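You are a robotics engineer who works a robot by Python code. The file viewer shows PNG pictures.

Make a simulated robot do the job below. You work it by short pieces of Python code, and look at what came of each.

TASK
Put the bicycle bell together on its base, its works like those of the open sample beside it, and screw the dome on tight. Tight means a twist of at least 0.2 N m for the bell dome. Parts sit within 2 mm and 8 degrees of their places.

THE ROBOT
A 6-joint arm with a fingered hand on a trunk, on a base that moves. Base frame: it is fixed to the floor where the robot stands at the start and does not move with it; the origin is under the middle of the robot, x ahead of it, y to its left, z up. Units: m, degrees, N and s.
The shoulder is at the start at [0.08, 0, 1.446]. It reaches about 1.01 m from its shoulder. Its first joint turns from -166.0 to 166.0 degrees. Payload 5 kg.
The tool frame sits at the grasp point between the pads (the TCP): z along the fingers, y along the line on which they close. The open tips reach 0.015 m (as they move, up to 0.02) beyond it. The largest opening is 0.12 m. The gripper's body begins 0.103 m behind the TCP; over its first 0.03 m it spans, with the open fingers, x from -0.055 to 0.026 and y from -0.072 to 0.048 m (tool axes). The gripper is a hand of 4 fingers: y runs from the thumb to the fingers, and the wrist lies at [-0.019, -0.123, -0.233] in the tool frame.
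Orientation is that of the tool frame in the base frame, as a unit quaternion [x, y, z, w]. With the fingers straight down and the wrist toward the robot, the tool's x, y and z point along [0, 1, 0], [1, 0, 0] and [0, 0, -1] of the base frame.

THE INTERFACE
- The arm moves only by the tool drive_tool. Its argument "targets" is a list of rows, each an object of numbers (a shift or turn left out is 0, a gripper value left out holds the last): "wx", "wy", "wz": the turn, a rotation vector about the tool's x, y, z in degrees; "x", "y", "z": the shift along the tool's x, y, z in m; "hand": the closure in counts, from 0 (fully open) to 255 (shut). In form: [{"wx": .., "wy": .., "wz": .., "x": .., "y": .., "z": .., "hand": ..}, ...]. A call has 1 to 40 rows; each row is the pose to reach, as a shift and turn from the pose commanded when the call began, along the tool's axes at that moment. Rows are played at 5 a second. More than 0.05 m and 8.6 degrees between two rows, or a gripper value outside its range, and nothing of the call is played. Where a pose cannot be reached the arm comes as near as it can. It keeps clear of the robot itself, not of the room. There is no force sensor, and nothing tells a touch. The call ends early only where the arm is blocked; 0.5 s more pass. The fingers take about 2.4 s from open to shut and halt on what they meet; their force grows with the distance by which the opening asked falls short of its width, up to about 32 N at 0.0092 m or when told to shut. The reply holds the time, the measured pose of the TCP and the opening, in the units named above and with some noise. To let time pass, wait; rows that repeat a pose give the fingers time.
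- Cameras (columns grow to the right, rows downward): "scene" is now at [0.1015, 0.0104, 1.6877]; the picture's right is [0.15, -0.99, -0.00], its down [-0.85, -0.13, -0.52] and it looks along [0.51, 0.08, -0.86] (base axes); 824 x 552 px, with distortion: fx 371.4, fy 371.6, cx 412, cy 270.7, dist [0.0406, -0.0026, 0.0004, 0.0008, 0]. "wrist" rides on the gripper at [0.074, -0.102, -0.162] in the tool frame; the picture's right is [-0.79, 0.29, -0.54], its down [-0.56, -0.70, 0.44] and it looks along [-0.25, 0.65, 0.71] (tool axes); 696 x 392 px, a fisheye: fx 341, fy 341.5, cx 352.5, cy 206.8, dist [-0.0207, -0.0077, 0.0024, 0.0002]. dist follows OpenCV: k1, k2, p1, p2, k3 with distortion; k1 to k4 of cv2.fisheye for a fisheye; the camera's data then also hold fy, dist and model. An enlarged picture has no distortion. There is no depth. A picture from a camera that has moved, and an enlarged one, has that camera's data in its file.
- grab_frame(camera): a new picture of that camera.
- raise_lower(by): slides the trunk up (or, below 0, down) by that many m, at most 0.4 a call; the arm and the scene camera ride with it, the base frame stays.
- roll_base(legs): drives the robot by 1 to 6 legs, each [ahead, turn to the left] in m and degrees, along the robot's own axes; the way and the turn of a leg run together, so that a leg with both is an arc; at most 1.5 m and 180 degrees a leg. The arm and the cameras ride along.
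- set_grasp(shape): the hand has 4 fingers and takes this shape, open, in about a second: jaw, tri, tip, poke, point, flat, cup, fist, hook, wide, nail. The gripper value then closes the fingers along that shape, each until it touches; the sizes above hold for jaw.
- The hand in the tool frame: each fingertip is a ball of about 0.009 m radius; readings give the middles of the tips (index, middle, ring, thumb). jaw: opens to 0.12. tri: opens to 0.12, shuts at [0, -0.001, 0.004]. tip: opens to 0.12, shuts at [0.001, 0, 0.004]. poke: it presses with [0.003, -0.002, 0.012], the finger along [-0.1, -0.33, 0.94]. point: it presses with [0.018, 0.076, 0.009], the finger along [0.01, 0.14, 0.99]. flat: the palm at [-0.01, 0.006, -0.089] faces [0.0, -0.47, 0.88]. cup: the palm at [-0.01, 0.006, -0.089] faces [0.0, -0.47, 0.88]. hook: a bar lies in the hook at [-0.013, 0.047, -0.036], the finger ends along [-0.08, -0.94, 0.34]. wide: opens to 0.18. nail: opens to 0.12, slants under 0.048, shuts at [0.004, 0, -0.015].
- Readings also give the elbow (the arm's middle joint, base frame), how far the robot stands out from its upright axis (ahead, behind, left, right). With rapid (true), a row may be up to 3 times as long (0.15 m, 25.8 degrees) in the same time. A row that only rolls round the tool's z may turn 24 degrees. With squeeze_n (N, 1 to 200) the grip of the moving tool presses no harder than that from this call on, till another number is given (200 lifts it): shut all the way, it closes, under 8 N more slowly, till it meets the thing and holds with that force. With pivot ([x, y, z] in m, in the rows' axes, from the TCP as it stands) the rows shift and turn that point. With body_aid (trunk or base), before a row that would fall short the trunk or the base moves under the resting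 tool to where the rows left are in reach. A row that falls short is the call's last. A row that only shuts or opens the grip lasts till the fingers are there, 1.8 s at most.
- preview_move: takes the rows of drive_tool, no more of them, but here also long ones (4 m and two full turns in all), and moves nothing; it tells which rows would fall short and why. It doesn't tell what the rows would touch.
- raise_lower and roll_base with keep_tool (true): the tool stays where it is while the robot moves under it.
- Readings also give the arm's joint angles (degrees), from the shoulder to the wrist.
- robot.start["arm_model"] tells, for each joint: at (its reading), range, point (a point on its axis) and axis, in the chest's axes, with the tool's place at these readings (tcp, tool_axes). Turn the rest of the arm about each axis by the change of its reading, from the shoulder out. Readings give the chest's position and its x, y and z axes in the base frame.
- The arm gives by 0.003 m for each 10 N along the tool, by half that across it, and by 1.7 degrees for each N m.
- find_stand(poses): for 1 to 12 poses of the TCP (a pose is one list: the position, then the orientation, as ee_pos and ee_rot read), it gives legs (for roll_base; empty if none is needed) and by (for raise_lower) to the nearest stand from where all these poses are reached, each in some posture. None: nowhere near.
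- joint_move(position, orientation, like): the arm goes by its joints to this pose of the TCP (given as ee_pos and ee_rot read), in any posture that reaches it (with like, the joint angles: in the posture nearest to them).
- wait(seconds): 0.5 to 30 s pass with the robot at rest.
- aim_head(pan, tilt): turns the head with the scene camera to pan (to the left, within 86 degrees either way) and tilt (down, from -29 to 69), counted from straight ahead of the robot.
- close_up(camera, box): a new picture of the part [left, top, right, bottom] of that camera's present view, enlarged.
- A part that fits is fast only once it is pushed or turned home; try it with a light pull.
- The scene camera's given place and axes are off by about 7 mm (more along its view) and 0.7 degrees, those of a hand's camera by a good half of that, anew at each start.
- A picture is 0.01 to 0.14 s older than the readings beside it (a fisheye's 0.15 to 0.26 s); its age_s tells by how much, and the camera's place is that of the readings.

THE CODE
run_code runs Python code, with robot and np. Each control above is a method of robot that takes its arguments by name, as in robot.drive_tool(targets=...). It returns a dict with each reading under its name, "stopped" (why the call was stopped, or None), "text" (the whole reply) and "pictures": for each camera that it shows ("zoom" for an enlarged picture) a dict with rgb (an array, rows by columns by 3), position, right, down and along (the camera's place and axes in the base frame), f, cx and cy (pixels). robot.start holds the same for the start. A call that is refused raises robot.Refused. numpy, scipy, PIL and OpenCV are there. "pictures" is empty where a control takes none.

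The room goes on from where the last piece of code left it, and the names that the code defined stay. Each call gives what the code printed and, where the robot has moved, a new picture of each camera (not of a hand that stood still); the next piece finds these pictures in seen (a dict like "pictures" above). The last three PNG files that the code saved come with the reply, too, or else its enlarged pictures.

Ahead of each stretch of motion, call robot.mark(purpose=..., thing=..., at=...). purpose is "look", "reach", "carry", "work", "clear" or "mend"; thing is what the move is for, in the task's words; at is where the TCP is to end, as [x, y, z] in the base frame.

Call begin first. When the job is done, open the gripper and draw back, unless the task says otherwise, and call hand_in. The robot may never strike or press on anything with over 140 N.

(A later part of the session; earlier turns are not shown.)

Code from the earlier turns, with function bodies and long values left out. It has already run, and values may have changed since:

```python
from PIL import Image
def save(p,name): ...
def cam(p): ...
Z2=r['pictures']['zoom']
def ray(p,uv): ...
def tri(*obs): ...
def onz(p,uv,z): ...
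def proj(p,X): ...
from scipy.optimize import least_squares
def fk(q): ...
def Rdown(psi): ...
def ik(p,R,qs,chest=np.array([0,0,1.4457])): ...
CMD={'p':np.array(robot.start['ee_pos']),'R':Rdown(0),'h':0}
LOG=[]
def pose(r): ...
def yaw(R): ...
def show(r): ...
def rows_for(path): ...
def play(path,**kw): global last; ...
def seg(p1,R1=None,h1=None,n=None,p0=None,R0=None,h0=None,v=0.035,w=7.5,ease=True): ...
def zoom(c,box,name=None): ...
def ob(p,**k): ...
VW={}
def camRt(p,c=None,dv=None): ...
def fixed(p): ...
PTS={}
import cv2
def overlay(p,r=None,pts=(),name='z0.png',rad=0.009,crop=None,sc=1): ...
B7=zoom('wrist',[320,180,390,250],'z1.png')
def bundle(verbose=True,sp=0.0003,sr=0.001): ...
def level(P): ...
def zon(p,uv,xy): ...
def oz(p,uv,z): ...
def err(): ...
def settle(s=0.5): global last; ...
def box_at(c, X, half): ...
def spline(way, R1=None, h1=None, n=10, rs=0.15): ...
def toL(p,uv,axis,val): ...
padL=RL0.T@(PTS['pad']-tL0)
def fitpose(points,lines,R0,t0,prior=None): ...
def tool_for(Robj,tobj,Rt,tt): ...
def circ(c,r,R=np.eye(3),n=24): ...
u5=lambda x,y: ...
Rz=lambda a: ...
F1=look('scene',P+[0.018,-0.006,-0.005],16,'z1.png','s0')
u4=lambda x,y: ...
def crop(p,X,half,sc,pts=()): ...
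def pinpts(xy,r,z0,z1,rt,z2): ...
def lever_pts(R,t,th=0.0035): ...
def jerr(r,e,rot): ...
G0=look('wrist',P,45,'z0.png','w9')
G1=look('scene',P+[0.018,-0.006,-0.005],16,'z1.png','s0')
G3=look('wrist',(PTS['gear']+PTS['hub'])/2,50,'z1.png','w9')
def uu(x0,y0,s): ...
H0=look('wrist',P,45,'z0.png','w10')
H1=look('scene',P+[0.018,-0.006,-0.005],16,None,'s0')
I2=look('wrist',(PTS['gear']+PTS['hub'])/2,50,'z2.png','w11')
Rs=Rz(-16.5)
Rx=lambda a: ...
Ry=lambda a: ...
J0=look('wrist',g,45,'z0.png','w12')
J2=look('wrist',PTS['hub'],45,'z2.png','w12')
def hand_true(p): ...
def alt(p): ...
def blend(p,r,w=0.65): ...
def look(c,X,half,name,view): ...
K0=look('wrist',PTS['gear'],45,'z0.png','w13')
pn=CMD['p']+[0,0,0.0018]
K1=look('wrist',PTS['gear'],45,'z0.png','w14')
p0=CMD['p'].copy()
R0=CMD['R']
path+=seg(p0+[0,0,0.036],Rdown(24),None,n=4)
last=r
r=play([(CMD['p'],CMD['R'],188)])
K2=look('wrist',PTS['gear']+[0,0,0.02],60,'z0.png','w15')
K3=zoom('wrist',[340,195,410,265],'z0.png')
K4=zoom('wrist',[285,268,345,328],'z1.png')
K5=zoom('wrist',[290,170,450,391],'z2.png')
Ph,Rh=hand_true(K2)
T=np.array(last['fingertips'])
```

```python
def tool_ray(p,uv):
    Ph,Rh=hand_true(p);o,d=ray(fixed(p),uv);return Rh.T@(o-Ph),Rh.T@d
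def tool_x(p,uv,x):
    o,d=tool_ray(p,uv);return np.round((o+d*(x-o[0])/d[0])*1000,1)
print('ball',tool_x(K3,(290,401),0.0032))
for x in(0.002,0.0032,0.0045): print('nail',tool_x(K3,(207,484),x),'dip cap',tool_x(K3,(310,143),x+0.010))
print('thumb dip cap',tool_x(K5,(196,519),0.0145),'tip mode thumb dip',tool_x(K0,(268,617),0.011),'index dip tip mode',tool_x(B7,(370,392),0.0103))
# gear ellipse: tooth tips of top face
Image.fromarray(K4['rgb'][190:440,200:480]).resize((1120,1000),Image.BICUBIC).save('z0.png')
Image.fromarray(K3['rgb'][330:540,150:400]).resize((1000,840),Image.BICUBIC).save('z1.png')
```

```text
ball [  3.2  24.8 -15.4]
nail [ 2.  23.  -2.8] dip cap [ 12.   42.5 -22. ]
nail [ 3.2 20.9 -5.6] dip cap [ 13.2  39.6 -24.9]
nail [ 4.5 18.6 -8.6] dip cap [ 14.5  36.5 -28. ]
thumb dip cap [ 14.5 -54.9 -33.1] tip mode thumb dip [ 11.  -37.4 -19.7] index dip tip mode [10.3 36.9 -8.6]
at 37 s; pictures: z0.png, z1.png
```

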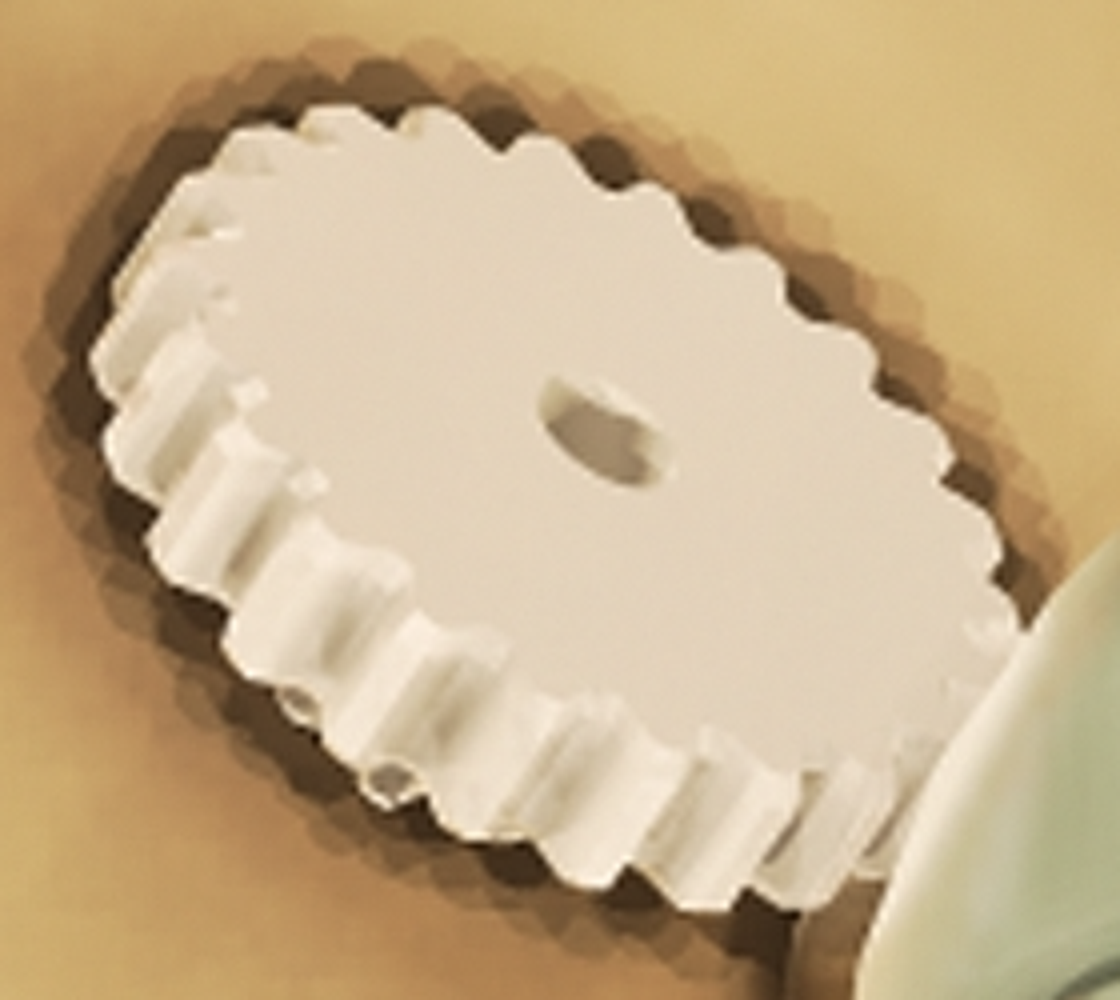

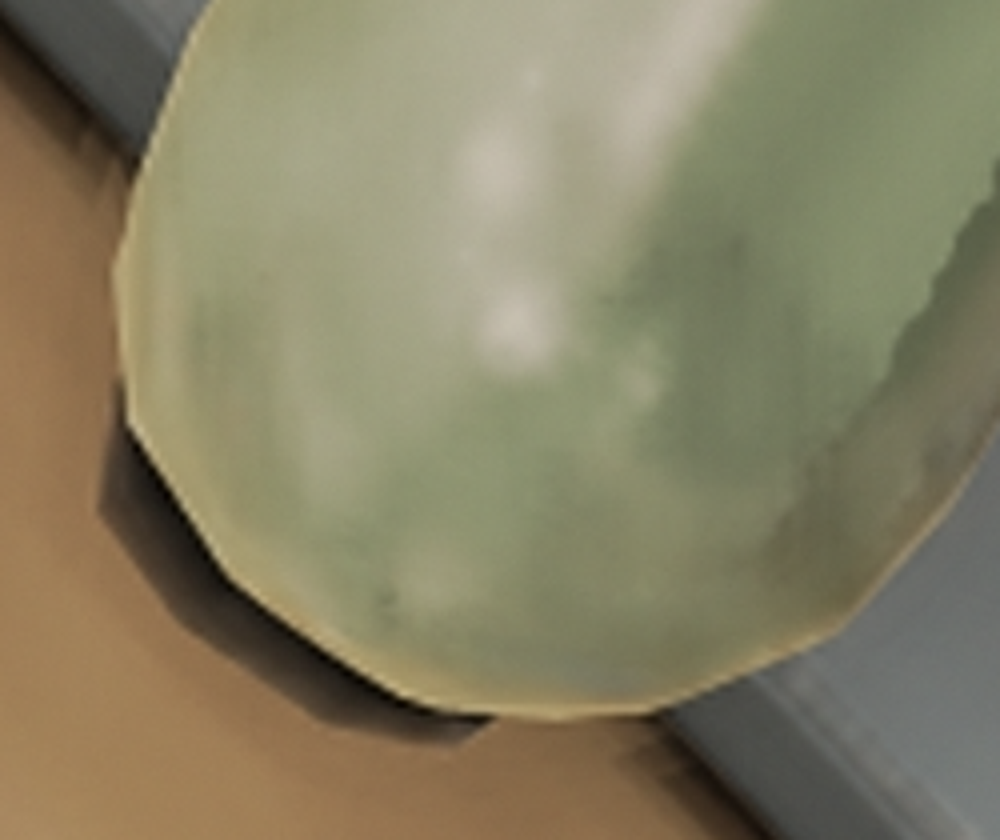

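```python
def fit_disc(views,c0,n0,r=0.0107,zprior=None):
    # views: (camera, rim points, centre px or None)
    def f(x):
        c=x[:3];n=np.array([x[3],x[4],1.]);n/=np.linalg.norm(n);res=[]
        for q,rim,cen in views:
            for uv in rim:
                o,d=ray(q,uv);X=o+d*((c-o)@n)/(d@n);res.append((np.linalg.norm(X-c)-r)/0.00015)
            if cen is not None: res+=list((proj(q,c)-cen)/1.0)
        if zprior is not None: res.append((c[2]-zprior[0])/zprior[1])
        return np.array(res)
    s=least_squares(f,np.r_[c0,n0[:2]],x_scale=[.001]*3+[.1]*2);x=s.x
    sd=np.sqrt(np.diag(np.linalg.inv(s.jac.T@s.jac)))
    n=np.array([x[3],x[4],1.]);n/=np.linalg.norm(n)
    print('centre',x[:3],'tilt %.1f toward %.0f'%(np.degrees(np.arccos(n[2])),np.degrees(np.arctan2(n[1],n[0]))),'sd',np.round(sd[:3]*1000,2),np.round(np.degrees(sd[3:]),1),'res',np.round(s.fun,1))
    return x[:3],n
u=uu(200,190,4)
rim=[u(*p) for p in[(350,105),(445,110),(548,138),(662,187),(772,258),(865,340),(940,432),(997,535),(1016,620),(200,335),(232,430),(310,525),(425,620),(565,700),(680,755),(795,790),(270,128)]]
gc,gn=fit_disc([(fixed(K4),rim,u(605,430))],PTS['gear'],[0.3,0.15],zprior=(0.8182,0.0004))
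print('peg rel',PTS['peg']-gc,np.degrees(np.arctan2(*(PTS['peg']-gc)[[1,0]])),'old',PTS['gear'])
```

```text
centre [0.5159 0.1472 0.818 ] tilt 34.8 toward 35 sd [0.23 0.07 0.39] [0.3 0.4] res [-0.6 -0.2 -0.   0.8  0.7  0.2 -0.7 -0.8 -0.9 -1.3  1.6  1.  -0.5 -2.2 -0.4  1.8 -1.6 -0.   0.6 -0.4]
peg rel [ 0.0031 -0.0147  0.0019] -78.09782064296722 old [0.5125 0.1453 0.8175]
at 37 s; pictures: none, as the robot has not moved
```

```python
ims=[]
for p,(x,y) in((G0,(160,640)),(H0,(135,620)),(K1,(235,550)),(G1,(460,455)),(H1,(450,450)),(F1,(465,440))):
    h=50 if p['cam']=='wrist' else 40
    im=p['rgb'][max(0,y-h):y+h,x-h:x+h];ims.append(cv2.resize(im,(400,400),interpolation=cv2.INTER_CUBIC))
Image.fromarray(np.vstack([np.hstack(ims[:3]),np.hstack(ims[3:])])).save('z0.png')
```

```text
at 37 s; pictures: z0.png
```

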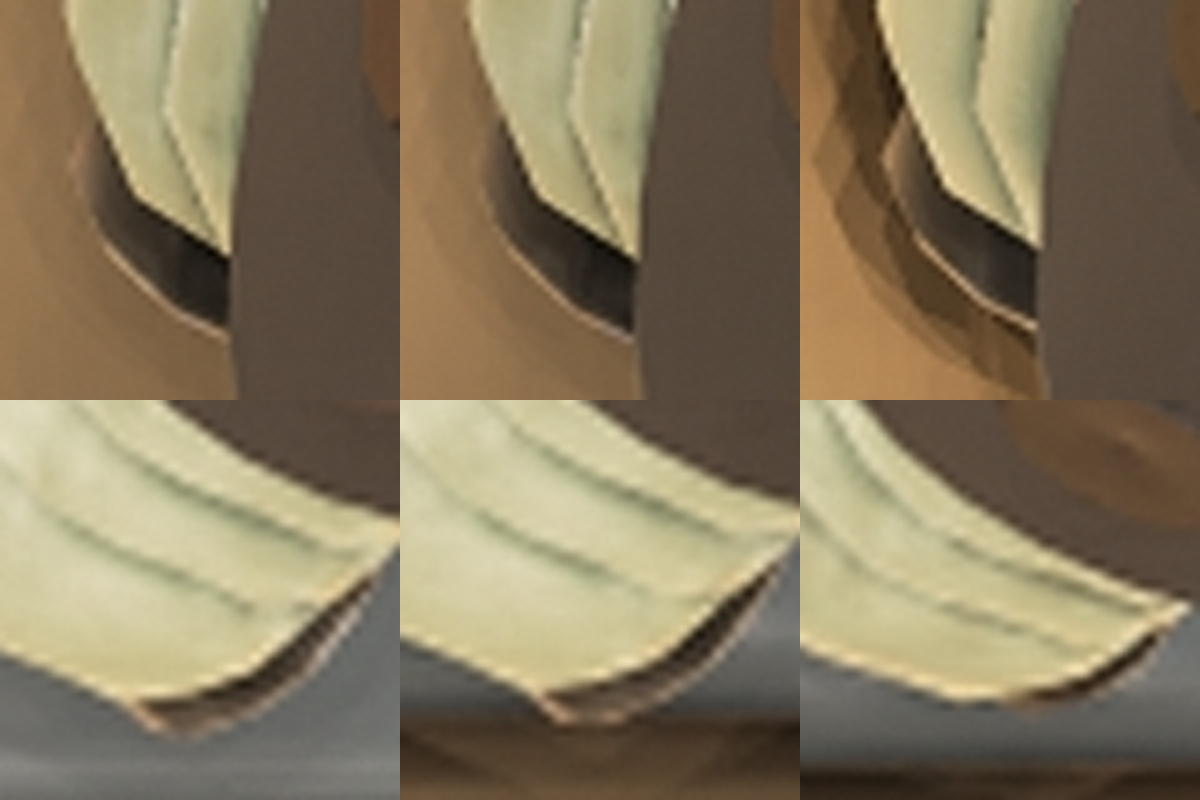

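```python
for pw,uw_,ps,us_ in((G0,(128,631),G1,(452,482.5)),(H0,(85+80/4,570+165/4),H1,(410+160/5,410+325/5))):
    X,e=tri((fixed(pw),uw_),(fixed(ps),us_));Ph,Rh=hand_true(pw);t=np.array(pw['r']['fingertips'][3])
    print(np.round((Rh.T@(X-Ph)-t)*1000,1),np.round(np.array(e)*1000,2))
t=np.array(K1['r']['fingertips'][3])
for x in(0.003,0.004,0.005): print(tool_x(K1,(185+85/4,500+160/4),t[0]+x)-t*1000)
for x in(0.003,0.004,0.005): print('index nail mode corner',tool_x(K3,(175,456),0.0032+x)-np.array([3.2,25,-15]),tool_x(K3,(265,516),0.0032-x)-np.array([3.2,25,-15]))
```

```text
[ 3.5 -5.4 11.6] [0.12 0.12]
[ 3.1 -4.7 11.9] [0.16 0.16]
[ 3.  -6.1  9.6]
[ 4.  -7.3  7. ]
[ 5.  -8.4  4.3]
index nail mode corner [ 3.  -2.7 10.5] [-3.  -7.9  3.5]
index nail mode corner [ 4.  -4.6  8.1] [-4.  -6.3  5.7]
index nail mode corner [ 5.  -6.5  5.6] [-5.  -4.7  7.9]
at 37 s; pictures: none, as the robot has not moved
```

```python
for z in(0.8095,):
    print('G3 far-left, near-left',oz(G3,(618,76),z),oz(G3,(154,88),z))
    print('I2 far-left, near-left',oz(I2,(549,25),z),oz(I2,(92,29),z))
    print('J2 far-left',oz(J2,(224,68),z),'far edge',oz(J2,(690,543),z))
    print('Z2',oz(Z2,(127,199),z),oz(Z2,(708,197),z),oz(Z2,(114,411),z),oz(Z2,(709,411),z))
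    print('K0 near edge',oz(K0,(10,458),z),oz(K0,(140,590),z))
for p in(K0,K1):
    Ph,Rh=hand_true(p) if p['view'] in VW else pose(p['r']);T=np.array(p['r']['fingertips'])
    print('index',Ph+Rh@T[0],'thumb',Ph+Rh@T[3],'thumb nail',Ph+Rh@(T[3]+[0,-0.005,0.0117]))
for r in LOG[-6:]: print(r['clock'],r['ee_pos'],r['fingertips'][0],r['fingertips'][3],r['opening'])
```

```text
G3 far-left, near-left [0.5373 0.2092 0.8095] [0.4786 0.2003 0.8095]
I2 far-left, near-left [0.5369 0.2093 0.8095] [0.4784 0.2009 0.8095]
J2 far-left [0.5361 0.2096 0.8095] far edge [0.5461 0.1458 0.8095]
Z2 [0.5368 0.21   0.8095] [0.559  0.0614 0.8095] [0.478  0.2007 0.8095] [0.4994 0.053  0.8095]
K0 near edge [0.4845 0.1561 0.8095] [0.4867 0.1418 0.8095]
index [0.5356 0.1565 0.8222] thumb [0.4885 0.1356 0.8211] thumb nail [0.4846 0.1339 0.8091]
index [0.519  0.1513 0.822 ] thumb [0.4981 0.1393 0.8216] thumb nail [0.4942 0.1376 0.8096]
24.0 [0.5645, 0.1513, 0.8922] [0.0007, 0.0251, 0.0051] [-0.0002, -0.025, 0.003] 0.0303
26.1 [0.5124, 0.1448, 0.8415] [0.0007, 0.0251, 0.0051] [-0.0002, -0.025, 0.003] 0.0303
27.5 [0.5126, 0.1455, 0.8259] [0.0007, 0.0251, 0.0051] [-0.0002, -0.025, 0.003] 0.0306
29.7 [0.5124, 0.145, 0.8258] [0.0035, 0.0089, 0.0037] [0.0004, -0.0159, 0.0035] 0.0089
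33.0 [0.5126, 0.1454, 0.8602] [0.0005, 0.0244, 0.0049] [0.0002, -0.0262, 0.0033] 0.0304
36.4 [0.5124, 0.1453, 0.8601] [0.0032, 0.025, -0.015] [0.0033, -0.0256, -0.0155] 0.0313
at 37 s; pictures: none, as the robot has not moved
```

```python
print('middle DIP',tool_x(K3,(468,560),-0.002),'middle PIP',tool_x(K3,(572,212),-0.002))
K6=look('scene',PTS['post']-[0,0,0.02],16,'z1.png','s0')
K7=zoom('wrist',[345,165,465,285],'z0.png');K7['view']='w15';blend(K7,last)
seat=np.array([*PTS['lpin'][:2],0.8561])
q=fixed(K7);print(proj(q,seat+Rs@padL),proj(q,PTS['b1']))
```

```text
middle DIP [ -2.    2.4 -39.2] middle PIP [ -2.   34.5 -40.4]
[331.904  313.9163] [ 44.6008 260.7883]
at 37 s; pictures: z1.png, z0.png
```

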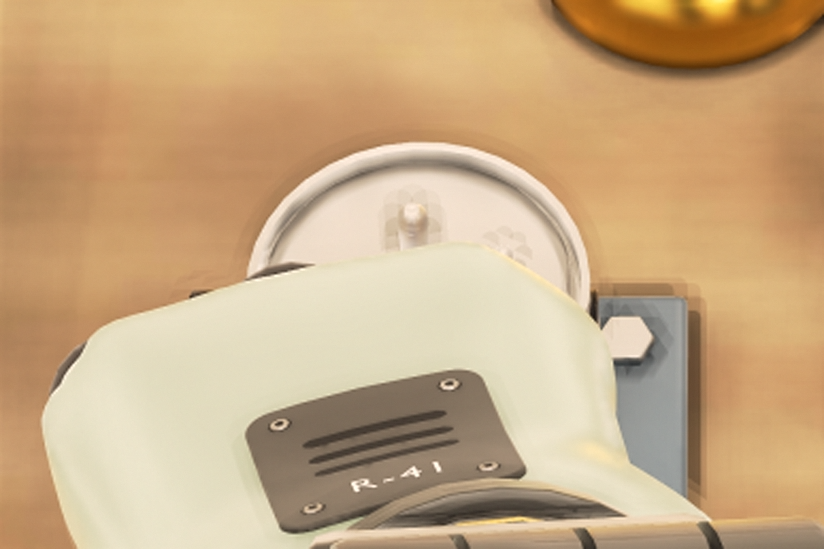

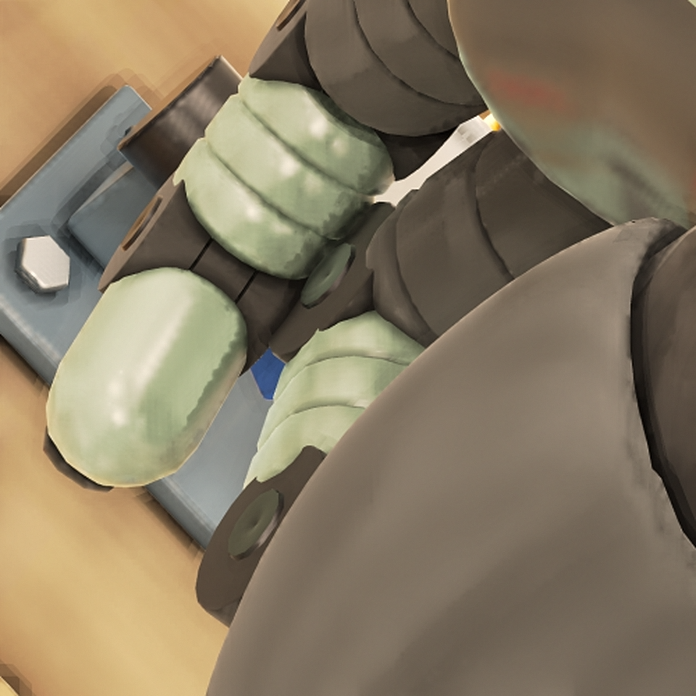

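```python
Rg=Rdown(24);e=err()
ball=np.array([0.5124,0.1448,0.830]);pt=ball-Rg@np.array([0.0032,0.025,-0.015])
a=pt-e+[0,0,0.011]
path=spline([a+[0.004,0.002,0.022],a],Rg,None,n=5)+seg(pt-e,Rg,None,n=4,p0=a,ease=False)
r=play(path);settle()
L0=look('wrist',PTS['gear'],45,'z0.png','w16')
print(proj(fixed(L0),PTS['gear']),proj(fixed(L0),PTS['wnear']))
```

```text
t 39.0 stop None pos [0.4909 0.1312 0.8159] yaw 23.83 err mm [-0.1  1.2 -0. ] rot err [-0.12 -0.19 -0.17] open 0.0317 chest [-0.0006, -0.0014, 1.4456]
  tips [[0.0032, 0.025, -0.015], [-0.0121, -0.0051, -0.0548], [-0.0333, -0.0077, -0.0643], [0.0033, -0.0256, -0.0155]] q [-12.0, -9.5, 0.0, 107.9, 7.8, -62.1, -13.3]
t 39.6 stop None pos [0.4909 0.1312 0.816 ] yaw 23.83 err mm [-0.1  1.2  0.1] rot err [-0.22 -0.13 -0.17] open 0.0317 chest [-0.0006, -0.0014, 1.4456]
  tips [[0.0032, 0.025, -0.015], [-0.0121, -0.0051, -0.0548], [-0.0333, -0.0077, -0.0643], [0.0033, -0.0256, -0.0155]] q [-12.0, -9.5, 0.0, 107.9, 7.8, -62.1, -13.3]
[347.3599 335.166 ] [18.6011 63.1024]
at 40 s; pictures: scene, wrist, z0.png
```

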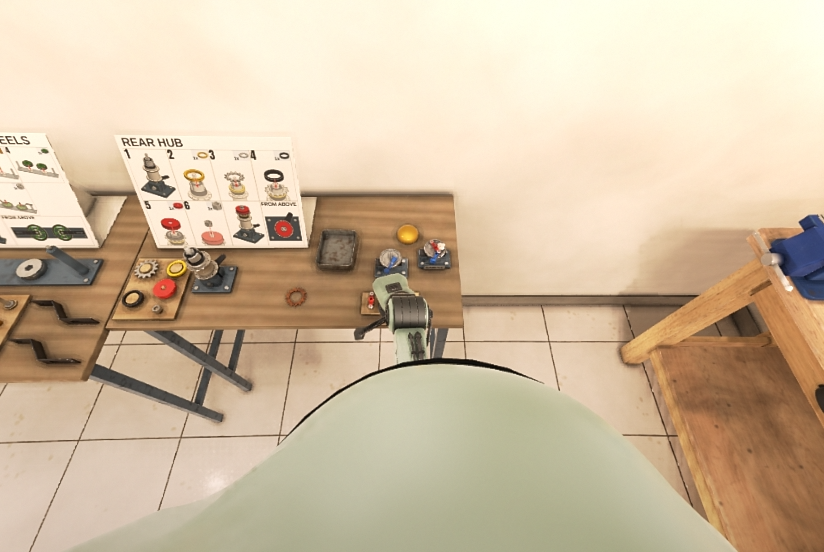

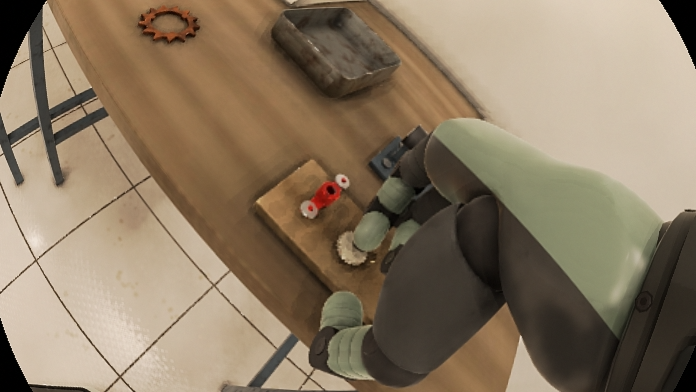

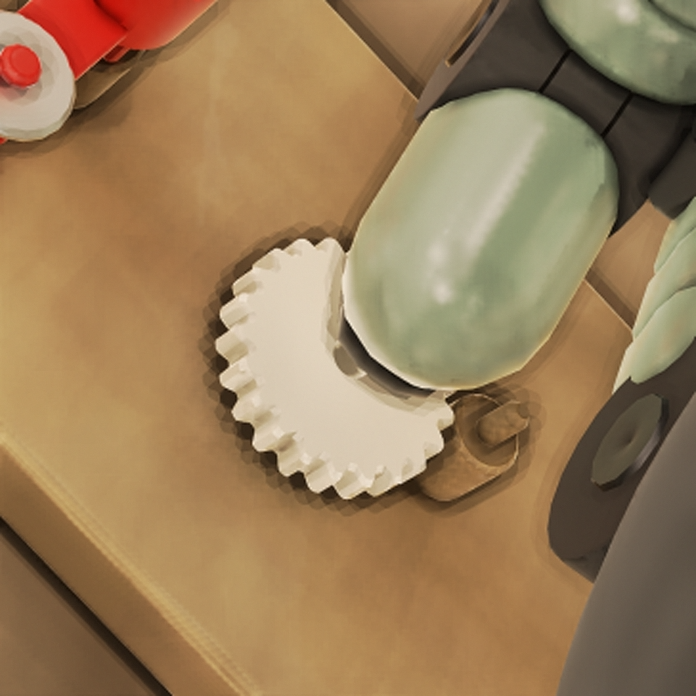

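```python
L2=look('wrist',PTS['hub'],45,'z2.png','w16')
print({k:np.round(proj(fixed(L2),PTS[k])) for k in('hub','wnear','wfar')})
Image.fromarray(L0['rgb'][220:510,200:490]).resize((1160,1160),Image.BICUBIC).save('z0.png')
L1=look('scene',PTS['post']-[0.01,0,0.02],18,'z1.png','s0')
```

```text
{'hub': array([354., 348.]), 'wnear': array([197., 483.]), 'wfar': array([450., 272.])}
at 40 s; pictures: z2.png, z0.png, z1.png
```

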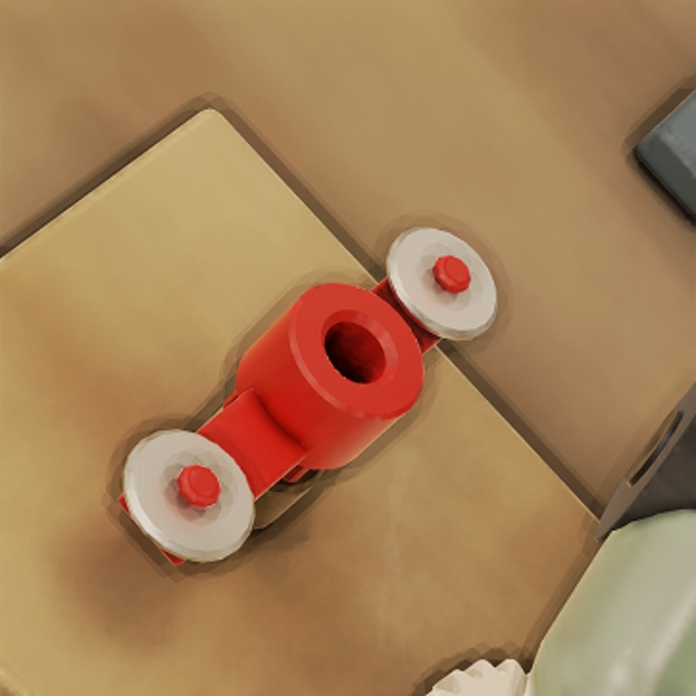

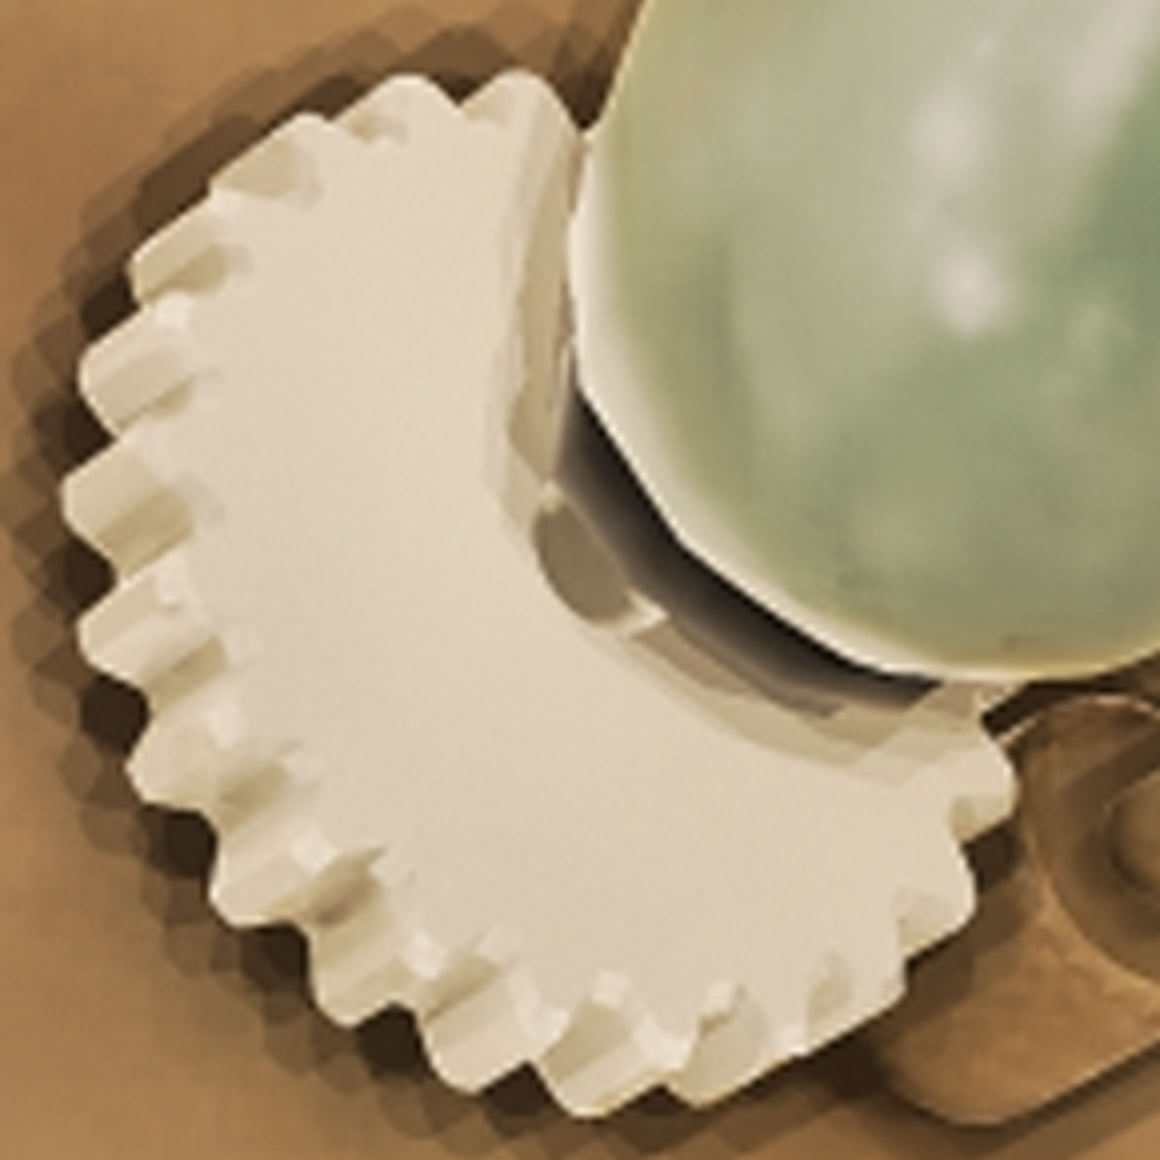

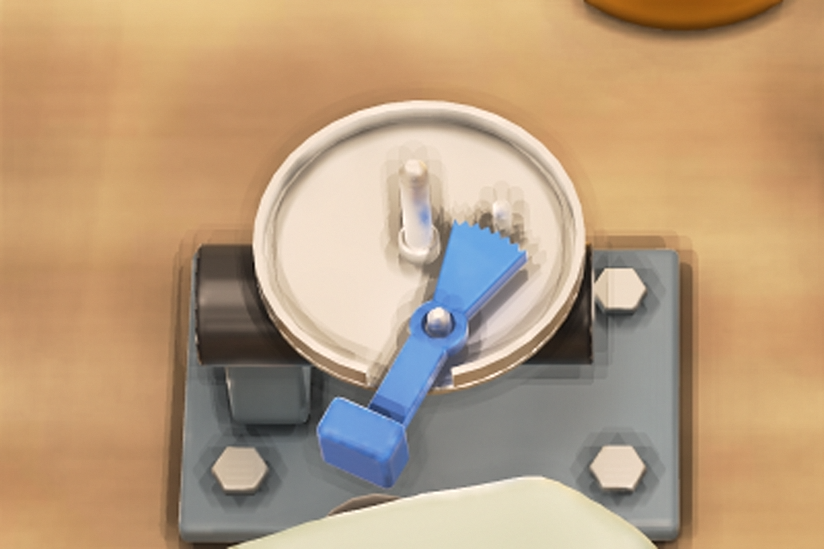

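```python
ob(L2,hub=(357,351),wnear=(200,485),wfar=(452,273));ob(L1,b1=(240,468),b2=(617,466),b3=(619,288));bundle(False)
u=uu(200,220,4)
rim=[u(*p) for p in[(525,72),(415,75),(310,120),(230,200),(170,305),(148,435),(158,585),(205,725),(295,855),(415,965),(545,1035),(675,1062),(800,1050),(900,990),(970,900),(1012,785)]]
gc,gn=fit_disc([(fixed(L0),rim,None)],PTS['gear'],[0,0],zprior=(PTS['gear'][2],0.0003))
print(PTS['gear'],proj(fixed(L0),gc),u(615,545))
Ph,Rh=hand_true(L0);print('hand-reading',Ph-pose(last)[0],'gear in tool',Rh.T@(gc-Ph))
```

```text
cost 39.695069699841824 wrist [ 4.3799 -1.2598  1.7052] [ 0.3115 -0.1948 -0.1692] sd [0.5134 0.5879 0.7604] 
scene [ -2.7556 -10.6194  -0.0956] [-0.7151  0.1018  0.1511]
worst [('known', 's0', array([ 0.65, -0.26])), ('spad', 's0', array([-0.01, -0.5 ])), ('gpin', 'w0', array([-0.16, -0.36])), ('pad', 's0', array([-0.1 ,  0.34])), ('known', 's0', array([-0.09,  0.33])), ('lpin', 'w1', array([0.3 , 0.04]))]
[('known', 'w3', array([0.25, 0.22])), ('known', 's0', array([ 0.65, -0.26])), ('known', 's0', array([-0.09,  0.33]))]
centre [0.5108 0.144  0.8177] tilt 2.8 toward -168 sd [0.27 0.05 0.28] [0.9 0.8] res [ 0.2  0.8  0.6 -0.1  0.3 -0.2  0.3  0.6 -0.4 -0.6 -0.3  0.2  1.3  1.   0.3 -0.4  0.5]
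[0.5125 0.1453 0.8176] [348.9381 358.8324] (353.375, 355.875)
hand-reading [0.0001 0.0002 0.0001] gear in tool [ 0.0035  0.0232 -0.0016]
at 40 s; pictures: none, as the robot has not moved
```

```python
robot.mark(purpose='reach',thing='gear',at=[0.5126,0.1412,0.806])
gc=np.array([0.511,0.144,0.8176]);e=err()+[0.0001,0.0002,0]
pt=np.array([gc[0],gc[1],0.8045])-Rg@np.array([0.0032,-0.0003,0])
p0=CMD['p'].copy();a=pt-e+[0,0,0.0125]
path=[(p0+[0.002,0.001,0.003],Rg,None),(p0+(a-p0)*0.55+[0,0,0.004],Rg,None),(a+[-0.002,-0.001,0.002],Rg,None),(a-[0,0,0.001],Rg,None)]+[(pt-e+[0,0,d],Rg,None) for d in(0.007,0.0035,0.0015,0)]
r=play(path);settle()
M0=look('wrist',gc,50,'z0.png','w17')
print(proj(fixed(M0),gc),proj(fixed(M0),PTS['wnear']))
```

```text
t 41.4 stop None pos [0.5144 0.1411 0.8051] yaw 23.83 err mm [1.8 1.3 0.7] rot err [-0.12 -0.19 -0.17] open 0.0317 chest [-0.0005, -0.0014, 1.4456]
  tips [[0.0032, 0.025, -0.015], [-0.0121, -0.0051, -0.0548], [-0.0333, -0.0077, -0.0643], [0.0033, -0.0256, -0.0155]] q [-12.8, -6.2, 0.0, 102.8, 7.3, -60.3, -12.6]
t 41.9 stop None pos [0.5144 0.1411 0.8053] yaw 23.83 err mm [1.8 1.3 0.9] rot err [-0.22 -0.13 -0.17] open 0.0317 chest [-0.0005, -0.0014, 1.4456]
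  tips [[0.0032, 0.025, -0.015], [-0.0121, -0.0051, -0.0548], [-0.0333, -0.0077, -0.0643], [0.0033, -0.0256, -0.0155]] q [-12.8, -6.2, 0.0, 102.8, 7.3, -60.3, -12.6]
[347.9957 336.9063] [18.8172 64.1519]
at 42 s; pictures: scene, wrist, z0.png
```

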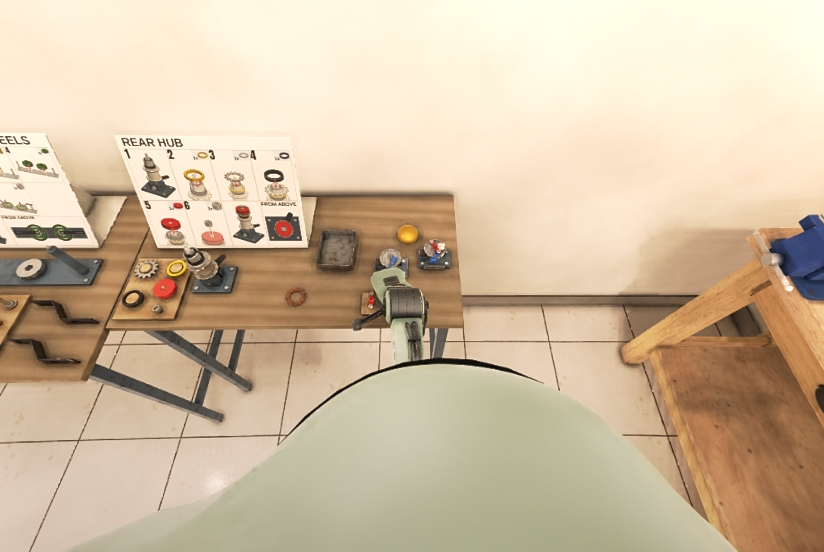

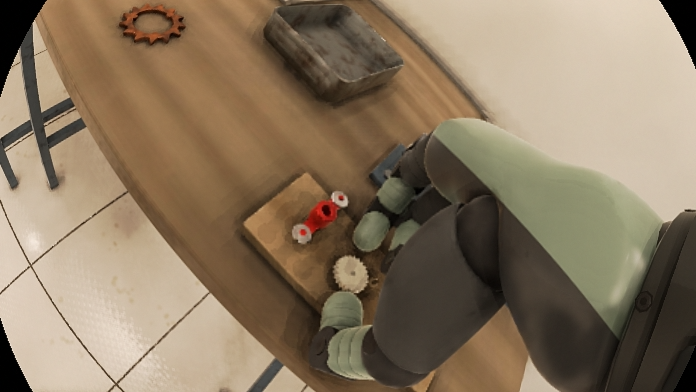

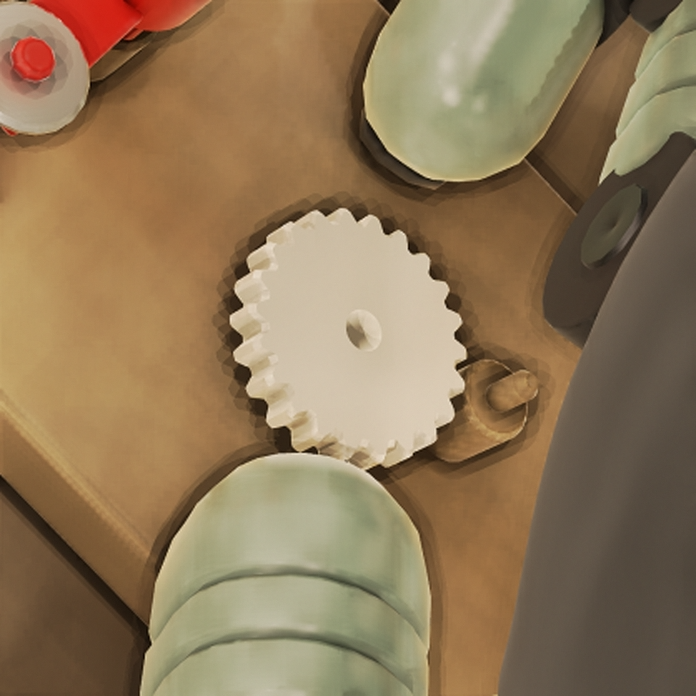

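```python
M2=look('wrist',PTS['hub'],45,'z2.png','w17')
print({k:np.round(proj(fixed(M2),PTS[k])) for k in('hub','wnear','wfar')})
print('gear px old pose',tool_ray(M0,(364,330)))
for zt_ in(-0.0135,-0.0125,-0.0115):
    o,d=tool_ray(M0,(364,330));print(np.round((o+d*(zt_-o[2])/d[2])*1000,1))
print(M0['position'],seen['wrist']['position'] if 'wrist' in seen else None,last['chest axes'])
print(jerr(last,(1.8,1.3,0.9),(-0.22,-0.13,-0.17)),jerr(L0['r'],(-0.1,1.2,0.1),(-0.22,-0.13,-0.17)),jerr(K0['r'],(0.1,1.9,2.5),(0.17,-0.03,0.18)),jerr(J0['r'],(0.4,1.6,0.3),(0.26,-0.09,0.18)))
```

```text
{'hub': array([353., 348.]), 'wnear': array([170., 512.]), 'wfar': array([464., 249.])}
gear px old pose (array([ 0.0709, -0.0986, -0.1635]), array([-0.3532,  0.5095,  0.7847]))
[  3.4  -1.2 -13.5]
[  2.9  -0.6 -12.5]
[  2.5   0.1 -11.5]
[0.3909 0.1682 0.9668] [0.3908 0.1681 0.967 ] [[1.0, 0.0, 0.0], [0.0, 1.0, 0.0], [0.0, 0.0, 1.0]]
[-0.38  0.22 -0.07 -0.6  -0.01  0.6 ] [-0.46 -0.05  0.06 -0.63  0.15  0.65] [-0.14  0.07  0.31  0.14 -0.31  0.04] [-0.03  0.04 -0.08  0.33  0.16 -0.15]
at 42 s; pictures: z2.png
```

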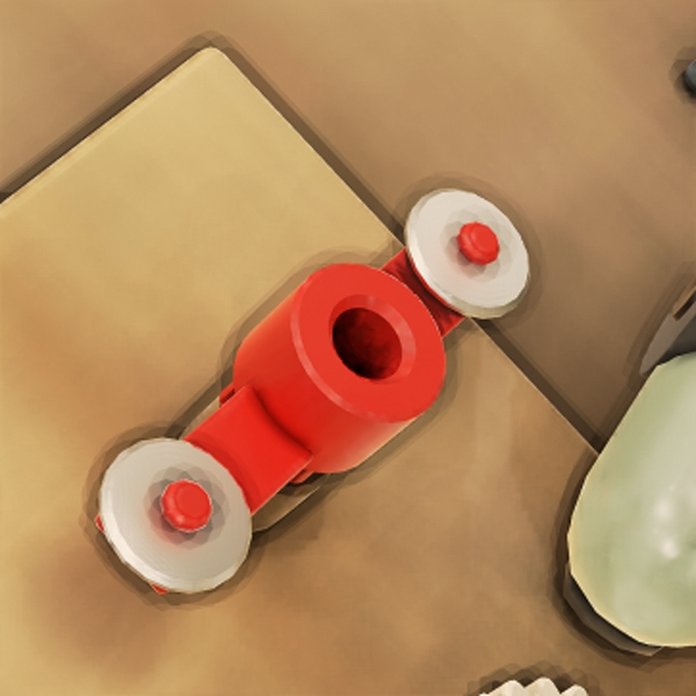

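```python
pn=CMD['p']+[-0.0003,-0.0001,-0.001]
r=play([(pn,Rg,188),(pn,Rg,255)],squeeze_n=6);settle()
M3=look('wrist',gc,50,'z0.png','w18')
print(proj(fixed(M3),gc),proj(fixed(M3),PTS['wnear']))
```

```text
t 43.4 stop None pos [0.514  0.1408 0.8027] yaw 23.83 err mm [ 1.7  1.1 -0.7] rot err [-0.12 -0.19 -0.17] open 0.0151 chest [-0.0006, -0.0014, 1.4456]
  tips [[0.0045, 0.0146, -0.0149], [-0.0123, -0.0055, -0.0586], [-0.0332, -0.008, -0.0677], [0.0036, -0.0201, -0.0167]] q [-12.8, -6.2, 0.0, 102.7, 7.4, -60.1, -12.6]
t 43.9 stop None pos [0.5139 0.1407 0.8032] yaw 23.83 err mm [ 1.6  1.  -0.2] rot err [-0.12 -0.19 -0.17] open 0.0136 chest [-0.0008, -0.0015, 1.4456]
  tips [[0.0052, 0.015, -0.0137], [-0.0117, -0.0051, -0.064], [-0.0329, -0.0078, -0.0734], [0.0029, -0.0183, -0.0168]] q [-12.8, -6.2, 0.0, 102.7, 7.4, -60.2, -12.6]
[358.0581 326.3392] [28.1959 51.1486]
at 44 s; pictures: scene, wrist, z0.png
```

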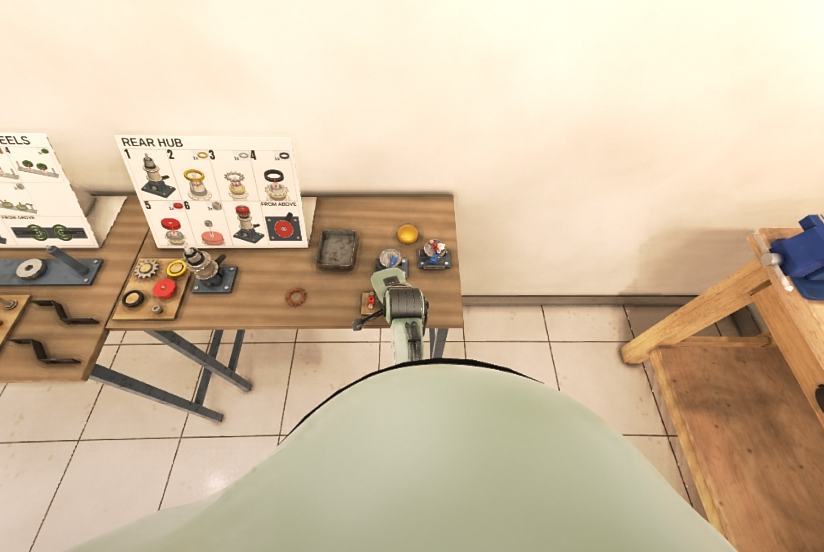

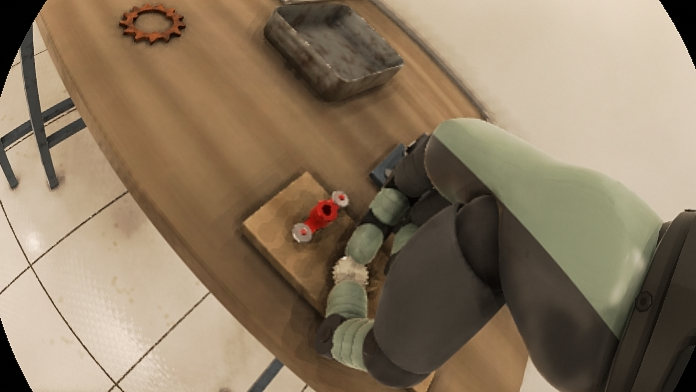

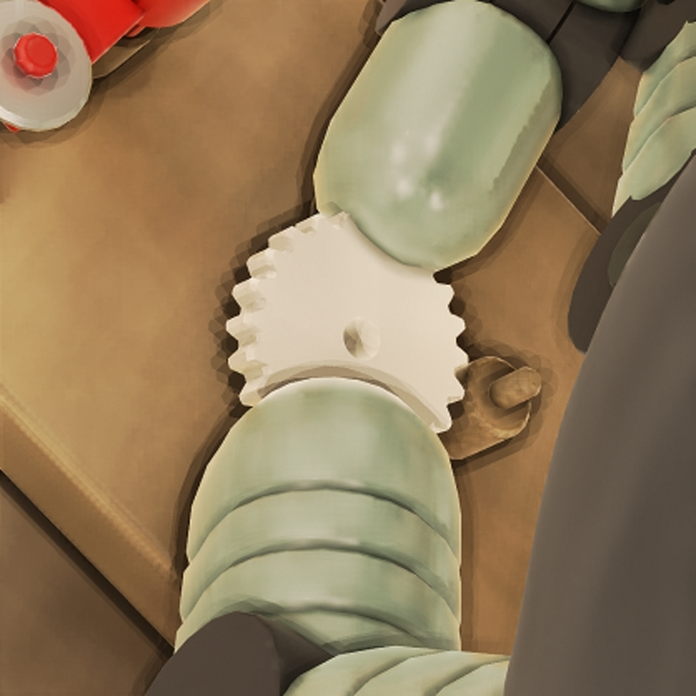

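```python
robot.mark(purpose='carry',thing='gear',at=[0.6357,0.1305,0.848])
p0=CMD['p'].copy()
gt=np.array([0.0033,-0.0012,-0.0138]);Rp=Rdown(26)
ph=np.array([*PTS['gpin'][:2],0.896])-Rp@gt-np.array([0.0006,0.0013,0])
path=[(p0+[0,0,d],Rg,None) for d in(0.004,0.011,0.019)]
sv=CMD['p'].copy();CMD['p']=p0+[0,0,0.019]
path+=spline([p0+[0,0,0.075],[0.56,0.138,0.905],ph+[0,0,0.012],ph],Rp,None,n=11,rs=0);CMD['p']=sv
print(np.array([p[0] for p in path]))
r=play(path);settle()
P,R=pose(last)
N0=look('wrist',P+R@[0.003,0,0.005],60,'z0.png','w19')
print({k:np.round(proj(fixed(N0),PTS[k])) for k in('gpin','post','lpin','b1','b2','b3')})
```

```text
[[0.5123 0.1397 0.8074]
 [0.5123 0.1397 0.8144]
 [0.5123 0.1397 0.8224]
 [0.513  0.1397 0.8332]
 [0.5166 0.1396 0.8476]
 [0.525  0.1391 0.8627]
 [0.539  0.1383 0.8761]
 [0.5581 0.137  0.8858]
 [0.5798 0.1353 0.8912]
 [0.6009 0.1336 0.8926]
 [0.6182 0.1321 0.8909]
 [0.6295 0.1311 0.8878]
 [0.6347 0.1306 0.8846]
 [0.6358 0.1305 0.8822]]
t 47.0 stop None pos [0.6357 0.1315 0.8826] yaw 25.83 err mm [-0.1  1.   0.4] rot err [-0.16 -0.04 -0.17] open 0.0103 chest [-0.0005, -0.0014, 1.4456]
  tips [[0.0055, 0.0123, -0.0149], [-0.0113, -0.0018, -0.0692], [-0.0324, -0.0051, -0.078], [0.0027, -0.0194, -0.0157]] q [-7.7, 11.7, 0.0, 94.9, 11.3, -71.3, -18.4]
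t 47.5 stop None pos [0.6355 0.1316 0.8827] yaw 25.83 err mm [-0.3  1.1  0.5] rot err [-0.12 -0.19 -0.17] open 0.01 chest [-0.0005, -0.0014, 1.4456]
  tips [[0.0045, 0.0131, -0.0143], [-0.0113, -0.0018, -0.0692], [-0.0324, -0.0051, -0.078], [0.0027, -0.0194, -0.0157]] q [-7.7, 11.7, 0.0, 95.0, 11.2, -71.2, -18.4]
{'gpin': array([267., 371.]), 'post': array([239., 257.]), 'lpin': array([ 86., 436.]), 'b1': array([-284.,  319.]), 'b2': array([ 75., 708.]), 'b3': array([247., 497.])}
at 48 s; pictures: scene, wrist, z0.png
```

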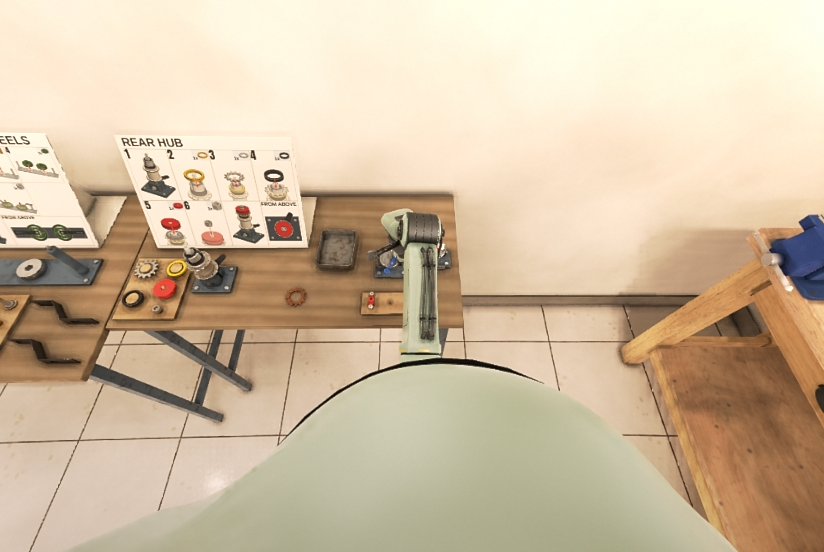

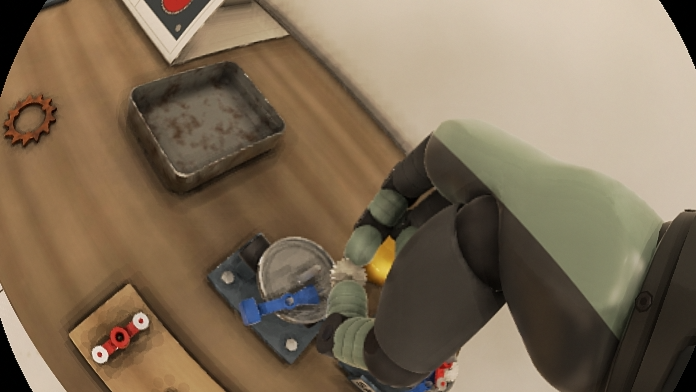

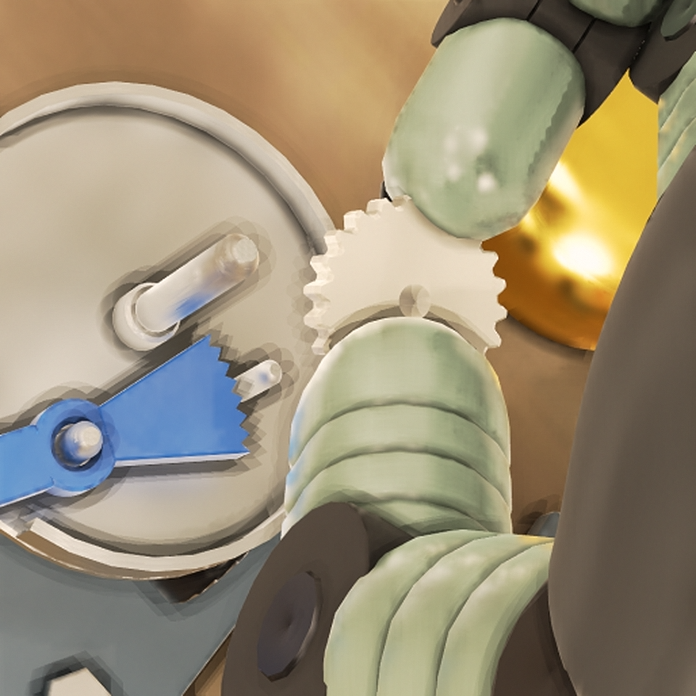

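```python
N1=look('wrist',P+R@gt,33,None,'w19');N2=look('wrist',(PTS['gpin']+PTS['post'])/2-[0.008,0,0.005],38,'z1.png','w19');N3=look('wrist',(PTS['b1']+PTS['b2'])/2,60,'z2.png','w19')
Image.fromarray(N1['rgb'][170:470,170:530]).resize((1080,900),Image.BICUBIC).save('z0.png')
for p in(N2,N3): print({k:np.round(proj(fixed(p),PTS[k])) for k in('gpin','post','lpin','b1','b2')})
```

```text
{'gpin': array([473., 335.]), 'post': array([433., 172.]), 'lpin': array([214., 428.]), 'b1': array([-314.,  261.]), 'b2': array([198., 816.])}
{'gpin': array([709., 180.]), 'post': array([685.,  82.]), 'lpin': array([553., 236.]), 'b1': array([234., 135.]), 'b2': array([543., 471.])}
at 48 s; pictures: z1.png, z2.png, z0.png
```

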